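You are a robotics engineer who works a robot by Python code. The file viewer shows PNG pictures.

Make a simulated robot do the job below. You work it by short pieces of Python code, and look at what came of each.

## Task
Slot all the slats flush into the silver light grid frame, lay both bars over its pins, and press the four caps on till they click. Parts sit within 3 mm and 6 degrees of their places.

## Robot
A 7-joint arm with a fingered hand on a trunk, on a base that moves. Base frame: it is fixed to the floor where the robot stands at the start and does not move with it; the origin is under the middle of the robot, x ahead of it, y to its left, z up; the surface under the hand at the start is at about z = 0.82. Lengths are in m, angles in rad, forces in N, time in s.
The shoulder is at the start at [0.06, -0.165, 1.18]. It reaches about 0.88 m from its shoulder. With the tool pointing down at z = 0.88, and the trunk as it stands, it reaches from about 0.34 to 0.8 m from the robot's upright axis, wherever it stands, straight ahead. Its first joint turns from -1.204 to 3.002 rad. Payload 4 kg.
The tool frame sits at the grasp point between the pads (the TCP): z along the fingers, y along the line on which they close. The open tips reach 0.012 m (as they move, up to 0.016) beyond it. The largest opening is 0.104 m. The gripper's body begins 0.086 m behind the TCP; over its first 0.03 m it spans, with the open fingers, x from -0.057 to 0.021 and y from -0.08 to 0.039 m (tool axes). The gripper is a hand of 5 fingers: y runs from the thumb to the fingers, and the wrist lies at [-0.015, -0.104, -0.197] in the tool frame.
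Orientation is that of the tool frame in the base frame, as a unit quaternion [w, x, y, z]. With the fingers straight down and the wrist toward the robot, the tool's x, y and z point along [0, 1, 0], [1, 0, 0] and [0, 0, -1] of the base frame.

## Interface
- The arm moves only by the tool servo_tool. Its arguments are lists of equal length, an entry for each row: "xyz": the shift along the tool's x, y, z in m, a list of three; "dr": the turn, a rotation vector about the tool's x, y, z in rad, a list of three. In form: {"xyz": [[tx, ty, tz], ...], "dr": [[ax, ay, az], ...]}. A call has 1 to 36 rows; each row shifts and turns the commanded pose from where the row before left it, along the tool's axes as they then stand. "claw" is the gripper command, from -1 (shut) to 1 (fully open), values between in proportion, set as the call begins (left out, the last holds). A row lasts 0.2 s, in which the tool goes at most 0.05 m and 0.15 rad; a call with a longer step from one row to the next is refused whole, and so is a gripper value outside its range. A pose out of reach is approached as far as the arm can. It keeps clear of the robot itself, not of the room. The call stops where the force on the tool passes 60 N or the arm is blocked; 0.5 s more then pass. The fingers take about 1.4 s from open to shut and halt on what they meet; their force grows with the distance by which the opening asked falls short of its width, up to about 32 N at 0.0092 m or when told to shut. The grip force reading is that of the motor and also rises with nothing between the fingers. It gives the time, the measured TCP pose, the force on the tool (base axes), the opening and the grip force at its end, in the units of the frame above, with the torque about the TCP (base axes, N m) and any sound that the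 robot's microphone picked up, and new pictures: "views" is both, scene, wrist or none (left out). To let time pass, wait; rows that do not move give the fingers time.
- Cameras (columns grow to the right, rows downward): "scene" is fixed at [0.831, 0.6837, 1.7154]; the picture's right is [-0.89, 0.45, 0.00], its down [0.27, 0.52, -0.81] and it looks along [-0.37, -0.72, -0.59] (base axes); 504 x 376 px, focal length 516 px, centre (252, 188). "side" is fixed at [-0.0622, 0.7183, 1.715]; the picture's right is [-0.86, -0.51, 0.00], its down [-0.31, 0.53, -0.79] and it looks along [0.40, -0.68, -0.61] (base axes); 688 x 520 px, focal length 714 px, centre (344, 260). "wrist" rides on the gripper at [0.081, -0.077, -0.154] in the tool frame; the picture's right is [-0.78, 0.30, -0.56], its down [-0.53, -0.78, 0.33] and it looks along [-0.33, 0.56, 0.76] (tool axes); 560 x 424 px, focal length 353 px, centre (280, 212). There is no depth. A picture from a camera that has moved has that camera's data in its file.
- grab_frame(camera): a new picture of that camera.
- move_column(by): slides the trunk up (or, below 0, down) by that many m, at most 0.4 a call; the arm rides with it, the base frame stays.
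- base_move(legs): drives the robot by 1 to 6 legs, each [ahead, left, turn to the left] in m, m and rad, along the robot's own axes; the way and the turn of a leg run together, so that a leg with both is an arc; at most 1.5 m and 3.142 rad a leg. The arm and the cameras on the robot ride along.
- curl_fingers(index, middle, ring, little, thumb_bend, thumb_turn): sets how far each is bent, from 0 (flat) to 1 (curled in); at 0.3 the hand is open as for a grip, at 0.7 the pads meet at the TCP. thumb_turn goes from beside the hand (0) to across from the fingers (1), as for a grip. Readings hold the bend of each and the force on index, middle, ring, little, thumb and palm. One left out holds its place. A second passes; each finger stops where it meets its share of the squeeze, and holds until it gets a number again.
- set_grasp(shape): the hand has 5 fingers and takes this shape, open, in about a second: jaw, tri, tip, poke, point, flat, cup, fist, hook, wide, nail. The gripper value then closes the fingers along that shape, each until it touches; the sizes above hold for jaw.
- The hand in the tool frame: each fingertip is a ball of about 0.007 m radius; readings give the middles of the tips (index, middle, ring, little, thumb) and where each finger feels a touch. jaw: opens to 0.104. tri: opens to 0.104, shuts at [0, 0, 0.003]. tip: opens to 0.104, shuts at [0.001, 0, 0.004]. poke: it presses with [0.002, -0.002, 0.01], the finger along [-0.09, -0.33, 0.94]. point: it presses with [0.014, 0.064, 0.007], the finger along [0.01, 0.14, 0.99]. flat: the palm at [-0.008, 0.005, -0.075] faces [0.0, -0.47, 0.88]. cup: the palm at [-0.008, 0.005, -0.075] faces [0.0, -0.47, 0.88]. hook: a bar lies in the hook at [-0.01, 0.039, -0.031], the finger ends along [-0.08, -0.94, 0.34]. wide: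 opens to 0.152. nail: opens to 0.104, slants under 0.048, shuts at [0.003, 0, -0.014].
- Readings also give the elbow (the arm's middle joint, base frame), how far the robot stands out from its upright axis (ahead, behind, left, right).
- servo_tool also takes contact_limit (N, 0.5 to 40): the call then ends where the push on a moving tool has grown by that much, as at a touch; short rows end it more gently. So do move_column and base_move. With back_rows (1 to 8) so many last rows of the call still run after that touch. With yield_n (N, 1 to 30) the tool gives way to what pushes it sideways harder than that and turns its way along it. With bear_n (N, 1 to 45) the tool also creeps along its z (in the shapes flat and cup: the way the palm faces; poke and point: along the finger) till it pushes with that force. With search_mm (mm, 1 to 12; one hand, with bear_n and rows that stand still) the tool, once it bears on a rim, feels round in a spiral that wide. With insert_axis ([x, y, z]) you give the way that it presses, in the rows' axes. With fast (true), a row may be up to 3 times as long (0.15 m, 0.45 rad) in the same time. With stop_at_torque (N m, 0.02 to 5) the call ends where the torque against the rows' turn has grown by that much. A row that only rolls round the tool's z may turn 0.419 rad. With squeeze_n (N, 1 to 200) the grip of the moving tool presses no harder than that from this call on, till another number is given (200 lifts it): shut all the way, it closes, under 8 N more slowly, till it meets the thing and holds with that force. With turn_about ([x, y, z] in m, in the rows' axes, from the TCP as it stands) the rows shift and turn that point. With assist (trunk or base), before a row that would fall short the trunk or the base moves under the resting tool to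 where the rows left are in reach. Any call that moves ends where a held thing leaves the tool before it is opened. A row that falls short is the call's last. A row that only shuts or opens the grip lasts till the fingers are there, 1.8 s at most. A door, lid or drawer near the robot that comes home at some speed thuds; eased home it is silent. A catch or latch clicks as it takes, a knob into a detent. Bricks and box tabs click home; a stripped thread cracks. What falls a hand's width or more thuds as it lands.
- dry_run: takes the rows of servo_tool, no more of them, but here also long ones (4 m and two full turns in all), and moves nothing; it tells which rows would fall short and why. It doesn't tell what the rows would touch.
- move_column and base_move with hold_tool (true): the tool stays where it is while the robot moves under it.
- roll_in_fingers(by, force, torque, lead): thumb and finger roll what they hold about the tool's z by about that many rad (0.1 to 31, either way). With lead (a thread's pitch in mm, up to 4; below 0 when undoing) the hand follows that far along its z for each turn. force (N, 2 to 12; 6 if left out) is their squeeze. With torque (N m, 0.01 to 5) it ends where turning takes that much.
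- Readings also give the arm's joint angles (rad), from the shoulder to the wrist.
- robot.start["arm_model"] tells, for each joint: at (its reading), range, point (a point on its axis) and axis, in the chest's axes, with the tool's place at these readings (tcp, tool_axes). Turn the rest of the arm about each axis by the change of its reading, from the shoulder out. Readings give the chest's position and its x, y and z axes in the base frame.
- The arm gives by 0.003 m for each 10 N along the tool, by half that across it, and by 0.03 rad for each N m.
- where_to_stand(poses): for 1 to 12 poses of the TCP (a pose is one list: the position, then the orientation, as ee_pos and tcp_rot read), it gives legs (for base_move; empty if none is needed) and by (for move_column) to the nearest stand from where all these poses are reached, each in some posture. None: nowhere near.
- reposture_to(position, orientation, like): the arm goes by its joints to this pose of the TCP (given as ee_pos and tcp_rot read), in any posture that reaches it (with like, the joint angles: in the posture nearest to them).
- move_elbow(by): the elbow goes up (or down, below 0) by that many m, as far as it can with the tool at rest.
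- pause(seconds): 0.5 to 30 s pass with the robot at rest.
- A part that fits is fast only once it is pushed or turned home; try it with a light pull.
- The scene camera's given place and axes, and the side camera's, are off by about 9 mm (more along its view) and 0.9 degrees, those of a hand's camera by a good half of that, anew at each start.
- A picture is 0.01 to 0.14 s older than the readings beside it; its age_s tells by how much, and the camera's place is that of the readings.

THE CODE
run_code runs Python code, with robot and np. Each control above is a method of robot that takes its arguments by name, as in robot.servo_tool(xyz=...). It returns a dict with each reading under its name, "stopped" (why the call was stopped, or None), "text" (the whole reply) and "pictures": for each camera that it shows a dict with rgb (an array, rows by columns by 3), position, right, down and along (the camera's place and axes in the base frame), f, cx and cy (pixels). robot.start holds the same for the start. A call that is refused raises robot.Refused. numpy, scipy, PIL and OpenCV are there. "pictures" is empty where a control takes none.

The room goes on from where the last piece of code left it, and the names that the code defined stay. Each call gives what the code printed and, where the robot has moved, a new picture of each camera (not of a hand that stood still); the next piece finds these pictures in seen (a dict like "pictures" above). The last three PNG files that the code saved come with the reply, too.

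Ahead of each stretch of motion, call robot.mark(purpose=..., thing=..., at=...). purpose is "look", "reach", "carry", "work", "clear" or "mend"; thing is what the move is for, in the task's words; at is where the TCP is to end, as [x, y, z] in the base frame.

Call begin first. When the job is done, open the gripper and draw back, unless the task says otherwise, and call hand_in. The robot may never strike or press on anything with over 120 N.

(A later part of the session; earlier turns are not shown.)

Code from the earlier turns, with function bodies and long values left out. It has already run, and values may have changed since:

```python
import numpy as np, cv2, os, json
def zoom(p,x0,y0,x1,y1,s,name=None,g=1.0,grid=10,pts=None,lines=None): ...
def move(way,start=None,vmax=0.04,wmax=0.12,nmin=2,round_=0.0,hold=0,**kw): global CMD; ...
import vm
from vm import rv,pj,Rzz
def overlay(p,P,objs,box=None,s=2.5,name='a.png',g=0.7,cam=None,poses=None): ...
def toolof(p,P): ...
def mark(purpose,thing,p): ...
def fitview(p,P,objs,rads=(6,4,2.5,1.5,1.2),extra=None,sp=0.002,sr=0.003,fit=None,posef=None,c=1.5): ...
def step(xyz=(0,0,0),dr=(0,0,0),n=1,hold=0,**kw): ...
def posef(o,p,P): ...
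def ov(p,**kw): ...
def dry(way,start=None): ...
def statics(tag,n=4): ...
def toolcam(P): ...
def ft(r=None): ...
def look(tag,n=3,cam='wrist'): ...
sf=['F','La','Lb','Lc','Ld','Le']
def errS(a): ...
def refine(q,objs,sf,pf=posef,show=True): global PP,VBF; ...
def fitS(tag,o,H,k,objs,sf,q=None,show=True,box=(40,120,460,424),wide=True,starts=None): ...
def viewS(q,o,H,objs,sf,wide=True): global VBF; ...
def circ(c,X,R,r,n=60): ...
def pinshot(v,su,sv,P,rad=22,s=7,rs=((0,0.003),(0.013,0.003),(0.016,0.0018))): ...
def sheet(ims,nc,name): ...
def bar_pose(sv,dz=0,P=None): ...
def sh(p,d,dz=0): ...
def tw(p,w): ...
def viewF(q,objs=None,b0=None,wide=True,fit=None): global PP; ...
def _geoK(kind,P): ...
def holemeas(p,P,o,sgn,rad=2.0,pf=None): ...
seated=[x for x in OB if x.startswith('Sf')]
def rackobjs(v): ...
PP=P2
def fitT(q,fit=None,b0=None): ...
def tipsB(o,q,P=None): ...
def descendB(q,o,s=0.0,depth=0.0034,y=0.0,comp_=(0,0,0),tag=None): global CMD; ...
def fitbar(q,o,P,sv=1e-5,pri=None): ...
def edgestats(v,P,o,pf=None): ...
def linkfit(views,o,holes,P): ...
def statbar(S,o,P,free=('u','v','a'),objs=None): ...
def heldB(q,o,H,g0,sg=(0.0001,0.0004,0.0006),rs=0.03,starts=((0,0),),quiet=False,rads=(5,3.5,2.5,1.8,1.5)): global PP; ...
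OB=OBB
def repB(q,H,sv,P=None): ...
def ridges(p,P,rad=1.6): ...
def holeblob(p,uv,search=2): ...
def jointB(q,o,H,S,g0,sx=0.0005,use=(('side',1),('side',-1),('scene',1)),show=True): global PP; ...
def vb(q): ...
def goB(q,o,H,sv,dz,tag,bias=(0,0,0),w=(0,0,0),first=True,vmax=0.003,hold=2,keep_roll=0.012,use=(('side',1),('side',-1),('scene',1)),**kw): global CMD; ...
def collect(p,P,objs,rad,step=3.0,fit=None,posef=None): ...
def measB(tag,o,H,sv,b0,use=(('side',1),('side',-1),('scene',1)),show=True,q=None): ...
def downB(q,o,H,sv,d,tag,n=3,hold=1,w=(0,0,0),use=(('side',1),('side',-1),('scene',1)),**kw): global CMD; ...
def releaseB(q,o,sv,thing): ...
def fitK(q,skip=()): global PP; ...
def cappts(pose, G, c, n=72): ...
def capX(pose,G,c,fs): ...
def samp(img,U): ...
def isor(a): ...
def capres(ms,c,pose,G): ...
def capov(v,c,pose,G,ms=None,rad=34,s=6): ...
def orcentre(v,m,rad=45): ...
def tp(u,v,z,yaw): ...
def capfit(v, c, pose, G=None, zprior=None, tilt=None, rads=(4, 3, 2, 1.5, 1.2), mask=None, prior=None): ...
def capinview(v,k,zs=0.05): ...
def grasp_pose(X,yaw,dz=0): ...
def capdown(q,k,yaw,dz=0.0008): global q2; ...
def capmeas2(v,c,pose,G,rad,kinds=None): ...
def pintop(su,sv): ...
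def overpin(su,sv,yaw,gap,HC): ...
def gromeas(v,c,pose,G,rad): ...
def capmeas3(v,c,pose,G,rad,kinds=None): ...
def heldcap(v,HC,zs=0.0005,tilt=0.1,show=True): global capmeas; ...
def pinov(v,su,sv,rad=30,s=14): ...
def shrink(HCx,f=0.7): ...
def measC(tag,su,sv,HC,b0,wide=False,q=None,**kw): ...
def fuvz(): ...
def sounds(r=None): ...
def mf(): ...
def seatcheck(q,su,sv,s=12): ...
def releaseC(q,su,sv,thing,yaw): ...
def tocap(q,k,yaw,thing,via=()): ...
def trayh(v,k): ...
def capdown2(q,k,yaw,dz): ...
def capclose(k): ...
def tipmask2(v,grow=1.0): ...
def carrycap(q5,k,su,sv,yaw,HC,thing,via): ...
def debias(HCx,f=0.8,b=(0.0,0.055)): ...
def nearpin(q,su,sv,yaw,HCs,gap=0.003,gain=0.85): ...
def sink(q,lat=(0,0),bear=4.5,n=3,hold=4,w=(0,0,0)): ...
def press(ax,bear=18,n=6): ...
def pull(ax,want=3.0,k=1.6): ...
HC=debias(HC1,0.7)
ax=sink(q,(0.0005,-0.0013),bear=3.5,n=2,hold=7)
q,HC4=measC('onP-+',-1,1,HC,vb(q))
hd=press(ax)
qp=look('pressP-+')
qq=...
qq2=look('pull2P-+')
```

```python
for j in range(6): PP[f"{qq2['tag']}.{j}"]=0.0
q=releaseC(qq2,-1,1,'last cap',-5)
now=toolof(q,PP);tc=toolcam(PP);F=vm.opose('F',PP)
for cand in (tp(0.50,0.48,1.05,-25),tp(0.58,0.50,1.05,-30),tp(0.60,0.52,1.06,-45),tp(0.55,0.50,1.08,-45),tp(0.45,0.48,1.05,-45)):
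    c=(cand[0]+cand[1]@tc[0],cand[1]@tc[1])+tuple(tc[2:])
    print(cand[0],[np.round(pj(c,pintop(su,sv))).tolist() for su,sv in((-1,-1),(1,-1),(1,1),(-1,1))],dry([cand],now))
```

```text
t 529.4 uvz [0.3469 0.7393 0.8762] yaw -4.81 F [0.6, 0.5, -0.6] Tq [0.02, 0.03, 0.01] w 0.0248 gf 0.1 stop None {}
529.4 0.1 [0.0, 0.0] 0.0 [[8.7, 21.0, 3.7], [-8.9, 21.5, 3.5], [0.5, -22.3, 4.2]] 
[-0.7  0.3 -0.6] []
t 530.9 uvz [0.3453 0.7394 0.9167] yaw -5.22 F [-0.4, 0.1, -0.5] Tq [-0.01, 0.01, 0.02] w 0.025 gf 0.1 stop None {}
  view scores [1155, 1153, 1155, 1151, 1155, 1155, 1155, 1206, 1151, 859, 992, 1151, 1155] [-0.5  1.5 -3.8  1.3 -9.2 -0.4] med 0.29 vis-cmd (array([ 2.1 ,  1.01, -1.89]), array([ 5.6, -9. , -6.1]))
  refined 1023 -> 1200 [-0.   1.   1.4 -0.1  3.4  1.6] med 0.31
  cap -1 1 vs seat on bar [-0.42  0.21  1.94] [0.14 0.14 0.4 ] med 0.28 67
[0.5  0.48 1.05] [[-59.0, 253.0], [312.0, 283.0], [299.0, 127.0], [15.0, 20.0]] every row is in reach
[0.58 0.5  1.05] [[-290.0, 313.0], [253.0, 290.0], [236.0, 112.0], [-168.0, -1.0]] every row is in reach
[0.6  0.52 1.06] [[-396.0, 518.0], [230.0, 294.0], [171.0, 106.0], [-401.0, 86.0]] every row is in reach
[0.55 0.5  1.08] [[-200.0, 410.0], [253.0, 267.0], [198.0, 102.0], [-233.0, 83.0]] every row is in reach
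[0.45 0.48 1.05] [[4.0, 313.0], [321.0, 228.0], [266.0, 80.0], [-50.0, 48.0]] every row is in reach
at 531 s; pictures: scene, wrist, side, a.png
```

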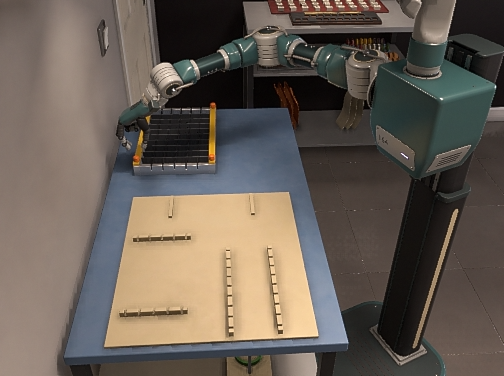

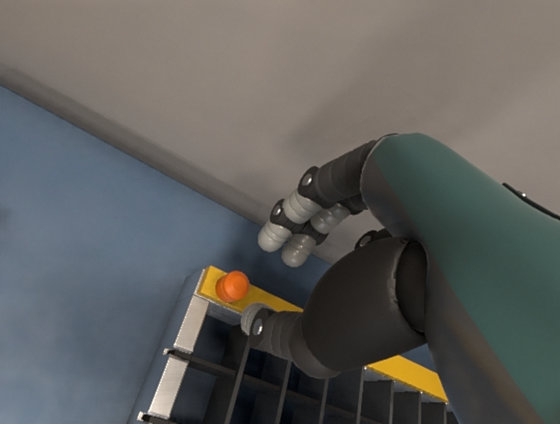

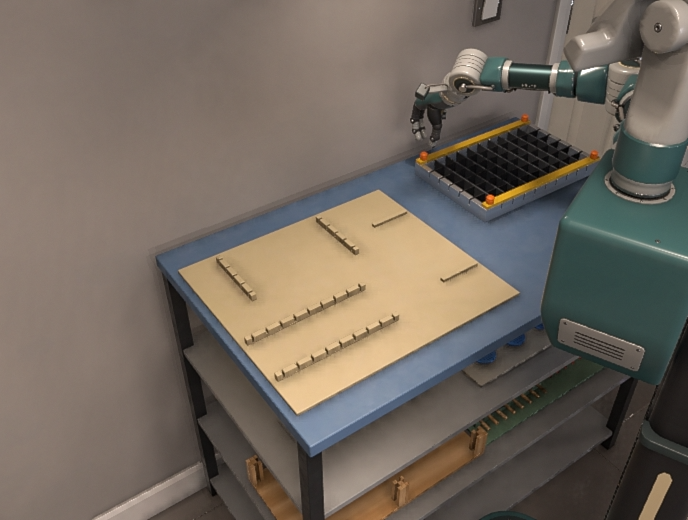

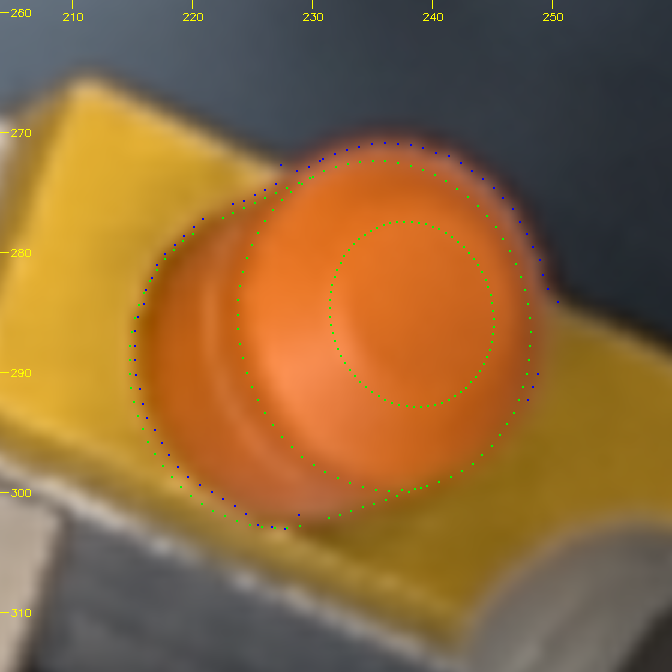

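```python
cand=tp(0.47,0.45,1.06,-22)
c=(cand[0]+cand[1]@tc[0],cand[1]@tc[1])+tuple(tc[2:])
print([np.round(pj(c,pintop(su,sv))).tolist() for su,sv in((-1,-1),(1,-1),(1,1),(-1,1))])
way=[tp(0.365,0.69,0.965,-8),cand];d=dry(way,now);print(d);assert d.startswith('every')
mark('clear','light grid frame',cand[0])
move(way,start=now,vmax=0.04,round_=0.8,claw=1.0);print(sounds())
q=look('final',n=6);q['tops']=True
viewF(q,objs=OB,b0=(0,0.001,0.002,-0.002,0.002,0),wide=True,fit=sf+seated+['B0','B1']);refine(q,OB,sf,show=True)
ov(q,objs=OB,box=(0,0,400,330),s=3.4,name='a.png')
ims=[]
for su,sv in((-1,1),(1,1),(-1,-1),(1,-1)):
    try: ims.append(seatcheck(q,su,sv,s=9))
    except Exception as e: print(su,sv,e)
sheet(ims,2,'b.png')
```

```text
[[14.0, 216.0], [326.0, 271.0], [318.0, 129.0], [76.0, 22.0]]
every row is in reach
t 534.3 uvz [0.4671 0.4485 1.0584] yaw -21.99 F [-0.1, -0.8, -0.4] Tq [0.02, -0.01, 0.01] w 0.0983 gf 0.0 stop None {}
[]
  view scores [6328, 6328, 6328, 6328, 6328, 6328, 6328, 6324, 6328, 6328, 6328, 6328, 6328] [-0.2  1.7  2.3 -5.1  2.8 -0.2] med 0.32 vis-cmd (array([-3.44, -0.03,  1.87]), array([-7.6, -2.5, -2.8]))
  refined 5607 -> 6771 [-0.5  0.7  1.8 -3.1  1.7  0.2] med 0.17
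   {'La.v': -0.23, 'Lb.v': -0.33, 'Lc.v': -0.34, 'Ld.v': -0.26, 'Le.v': -0.45, 'Sf0.u': 0.22, 'Sf1.u': 0.18, 'Sf2.u': 0.09, 'Sf3.u': 0.0, 'Sf4.u': 0.11, 'Sf5.u': 0.19, 'Sf6.u': 0.13, 'Sf7.u': -0.14, 'Sf8.u': 0.12}
  cap -1 1 vs seat on bar [-0.21 -0.05  0.83] [0.07 0.2  0.25] med 0.13 90
  cap 1 1 vs seat on bar [-0.04  0.03  0.73] [0.16 0.17 0.24] med 0.12 87
  cap -1 -1 vs seat on bar [-0.15 -0.18  1.25] [0.08 0.19 0.64] med 0.28 76
  cap 1 -1 vs seat on bar [ 0.09 -0.24  0.81] [0.19 0.14 0.28] med 0.09 62
at 534 s; pictures: scene, wrist, side, a.png, b.png
```

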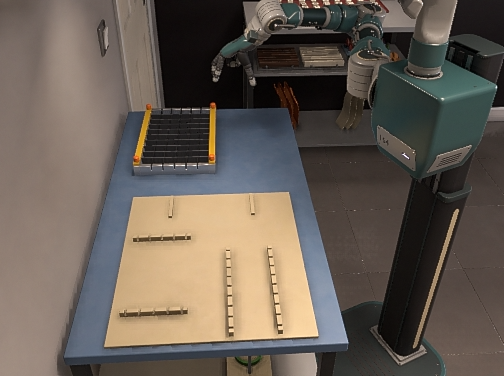

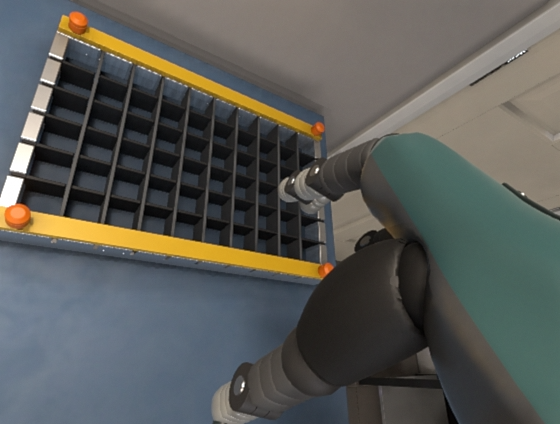

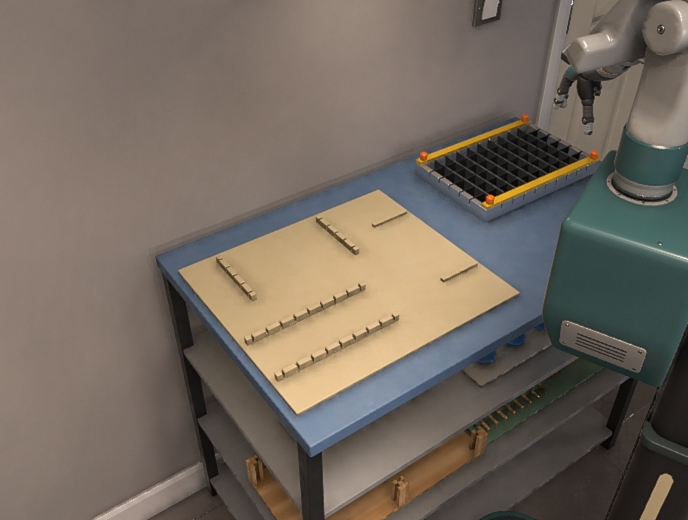

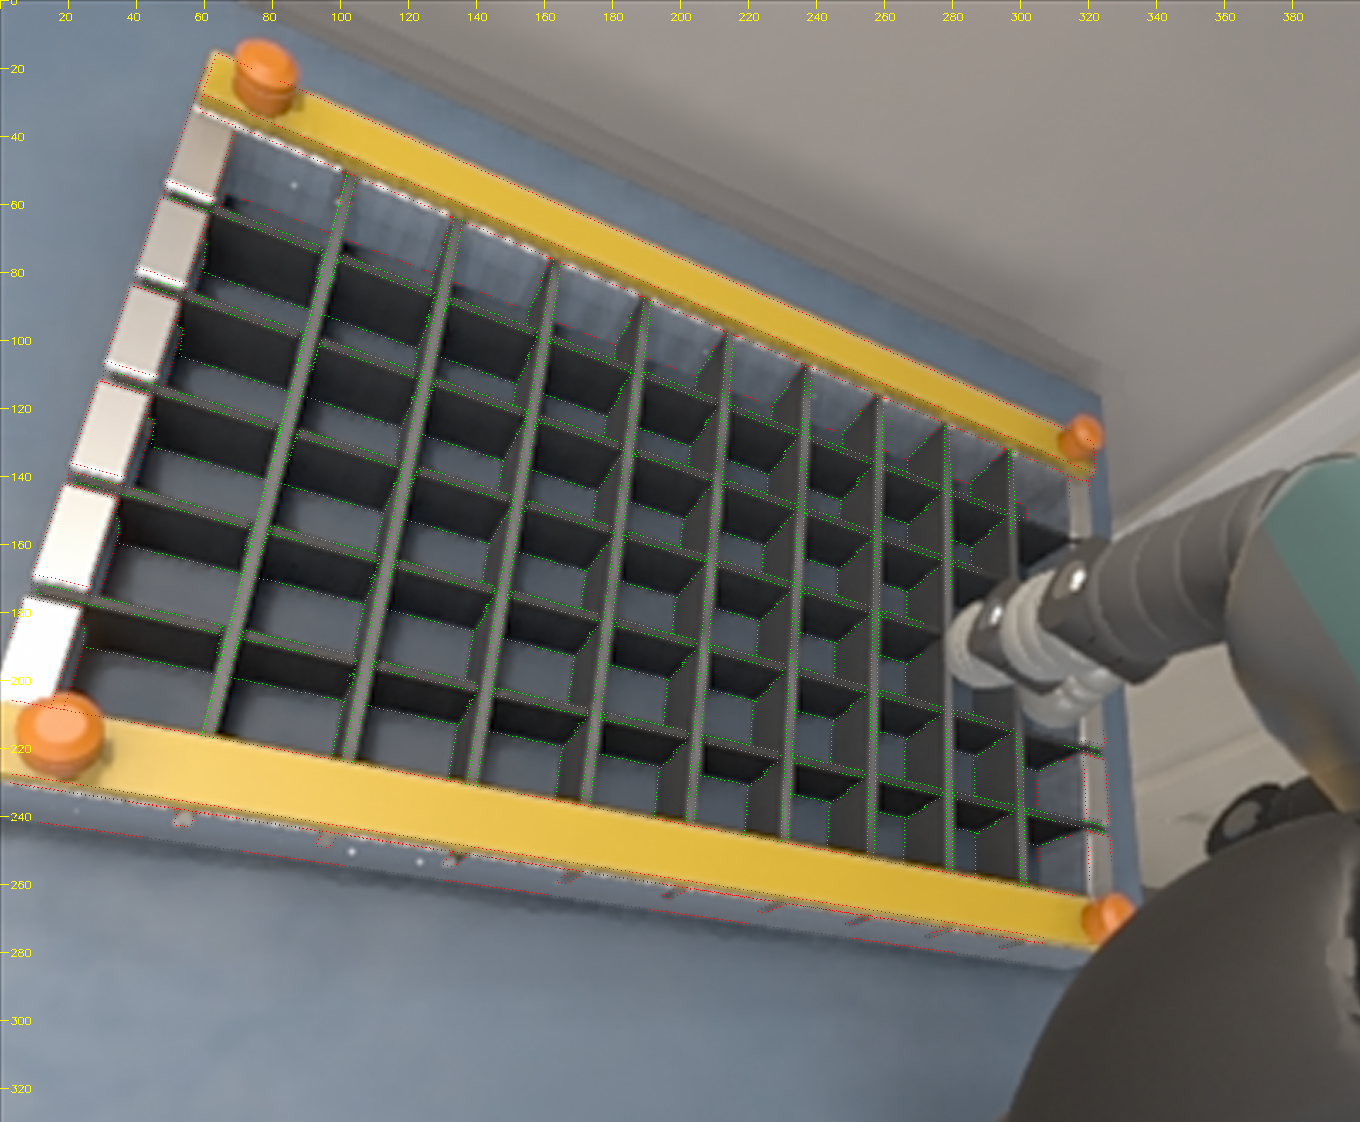

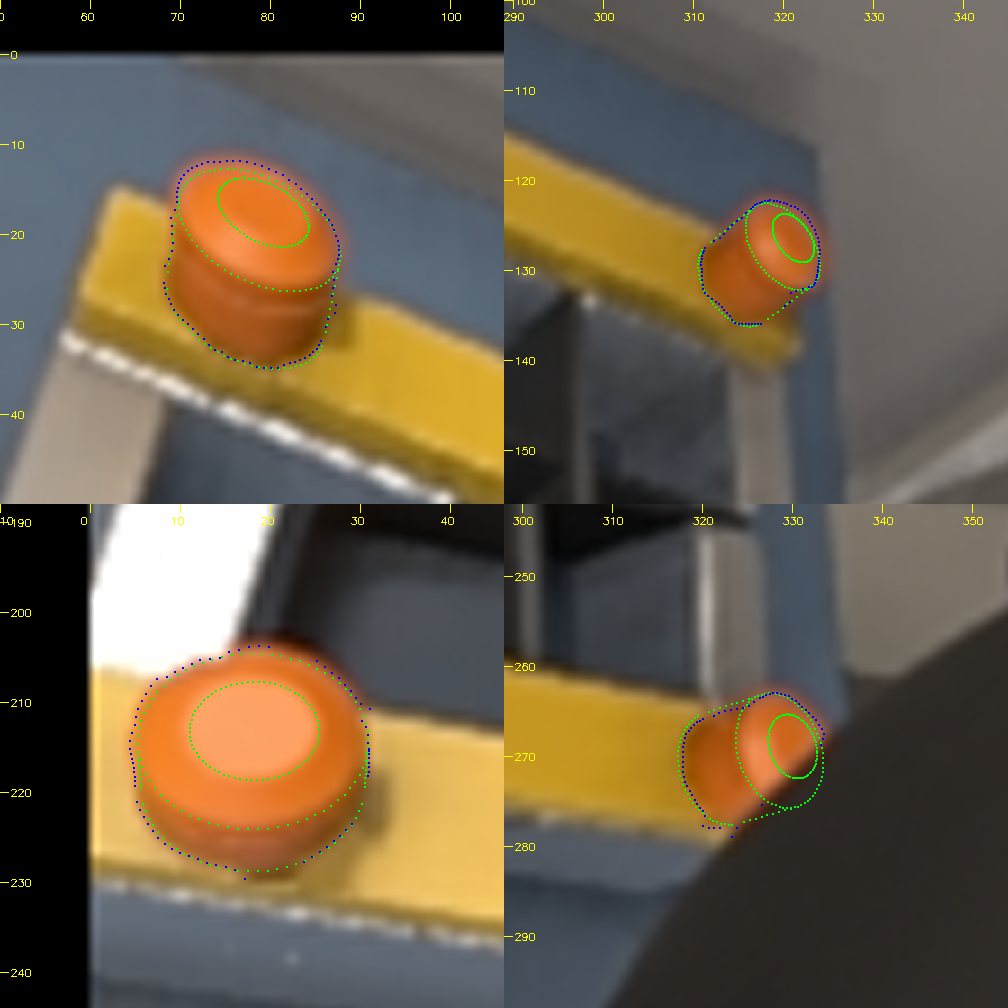

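```python
S=statics('end',12)
overlay(S['side'],PP,OB,box=(405,105,610,225),s=6,name='a.png');zoom(S['side'],405,105,610,225,6,'b.png',0.75,grid=0)
# slat heights from the last wrist view and two earlier ones, height free
ex={}
for x in ['La','Lb','Lc','Ld','Le']+seated:
    ex[x+'.z']=(PP[x+'.z'],0.002)
try:
    P2,sd,ms,r_=fitview(q,PP,OB,rads=(2,1.5,1.2),extra=ex,sp=0.0005,sr=0.001,fit=sf+seated,posef=posef)
    F=vm.opose('F',P2);print({k:(round(float((F[1].T@(vm.opose(k[:-2],P2)[0]-F[0]))[2]*1000),1),round(sd[k]*1000,1)) for k in ex})
except Exception as e: print('err',e)
```

```text
{'La.z': (-0.4, np.float64(0.3)), 'Lb.z': (-0.4, np.float64(0.2)), 'Lc.z': (-0.4, np.float64(0.2)), 'Ld.z': (-0.3, np.float64(0.2)), 'Le.z': (-0.3, np.float64(0.2)), 'Sf0.z': (1.0, np.float64(1.9)), 'Sf1.z': (-0.2, np.float64(0.7)), 'Sf2.z': (-0.4, np.float64(0.4)), 'Sf3.z': (-0.4, np.float64(0.4)), 'Sf4.z': (-0.4, np.float64(0.3)), 'Sf5.z': (-0.4, np.float64(0.3)), 'Sf6.z': (-0.4, np.float64(0.3)), 'Sf7.z': (-0.5, np.float64(0.3)), 'Sf8.z': (-0.4, np.float64(0.3))}
at 534 s; pictures: a.png, b.png
```

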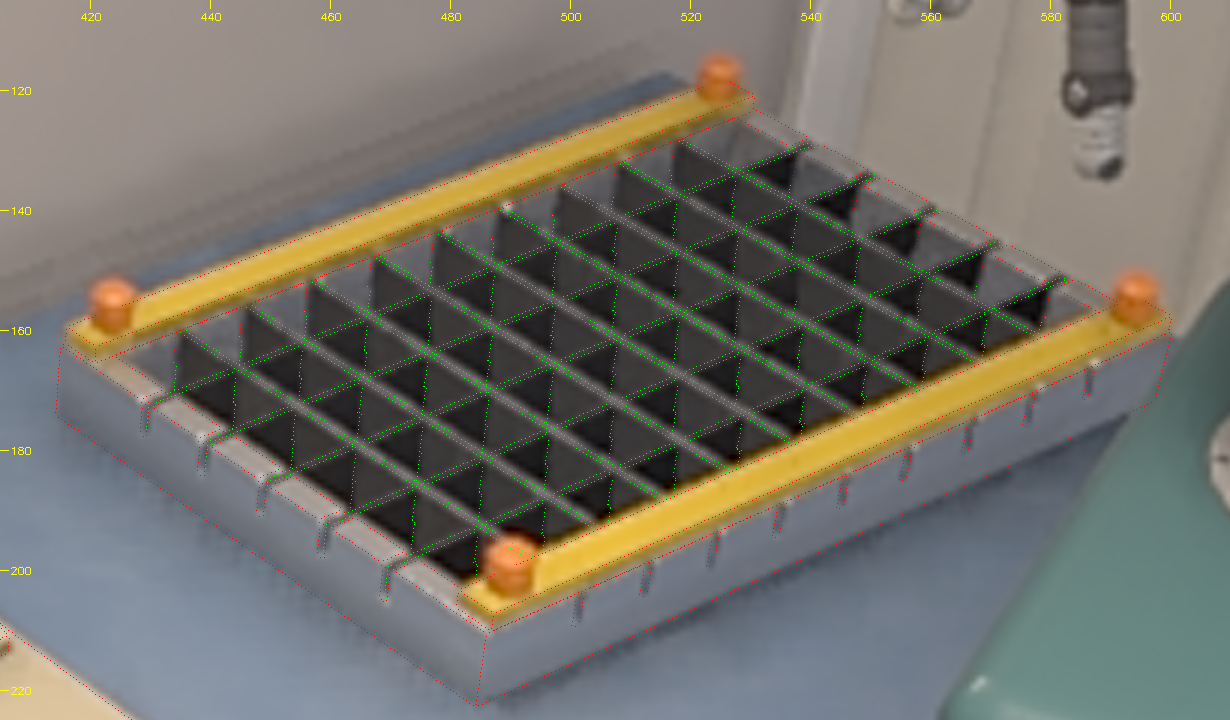

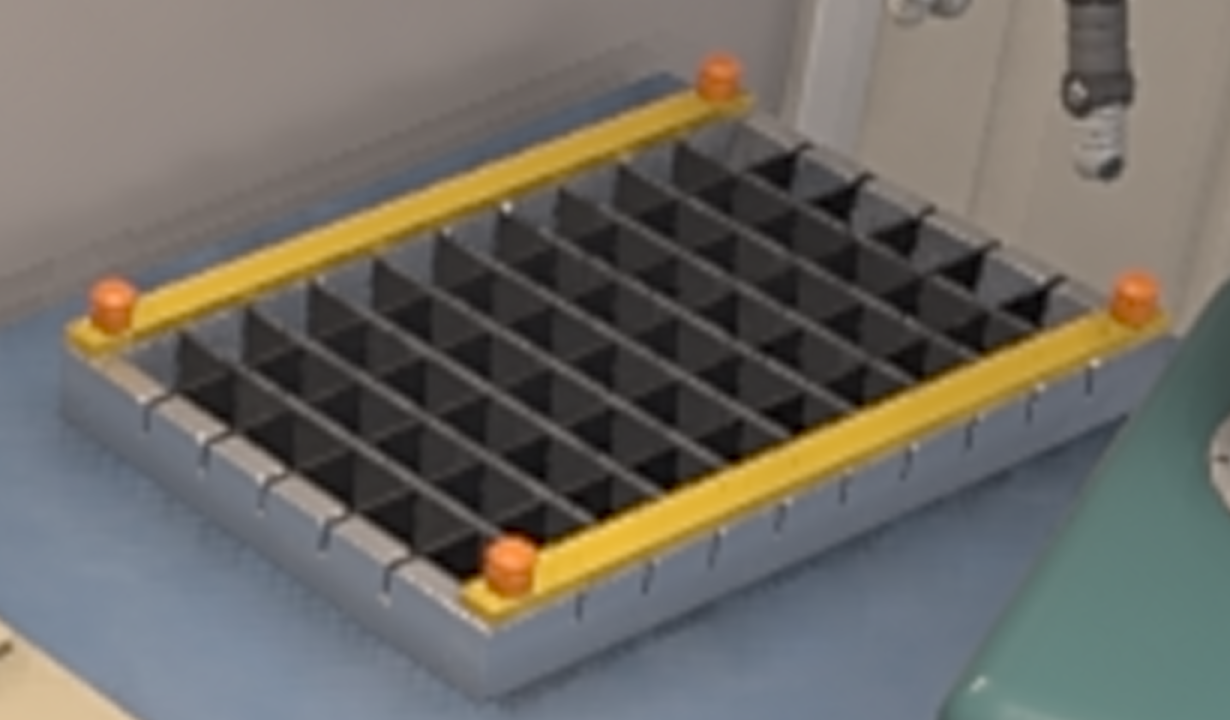

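Request:
hand_in()

```text
Handed in.
```

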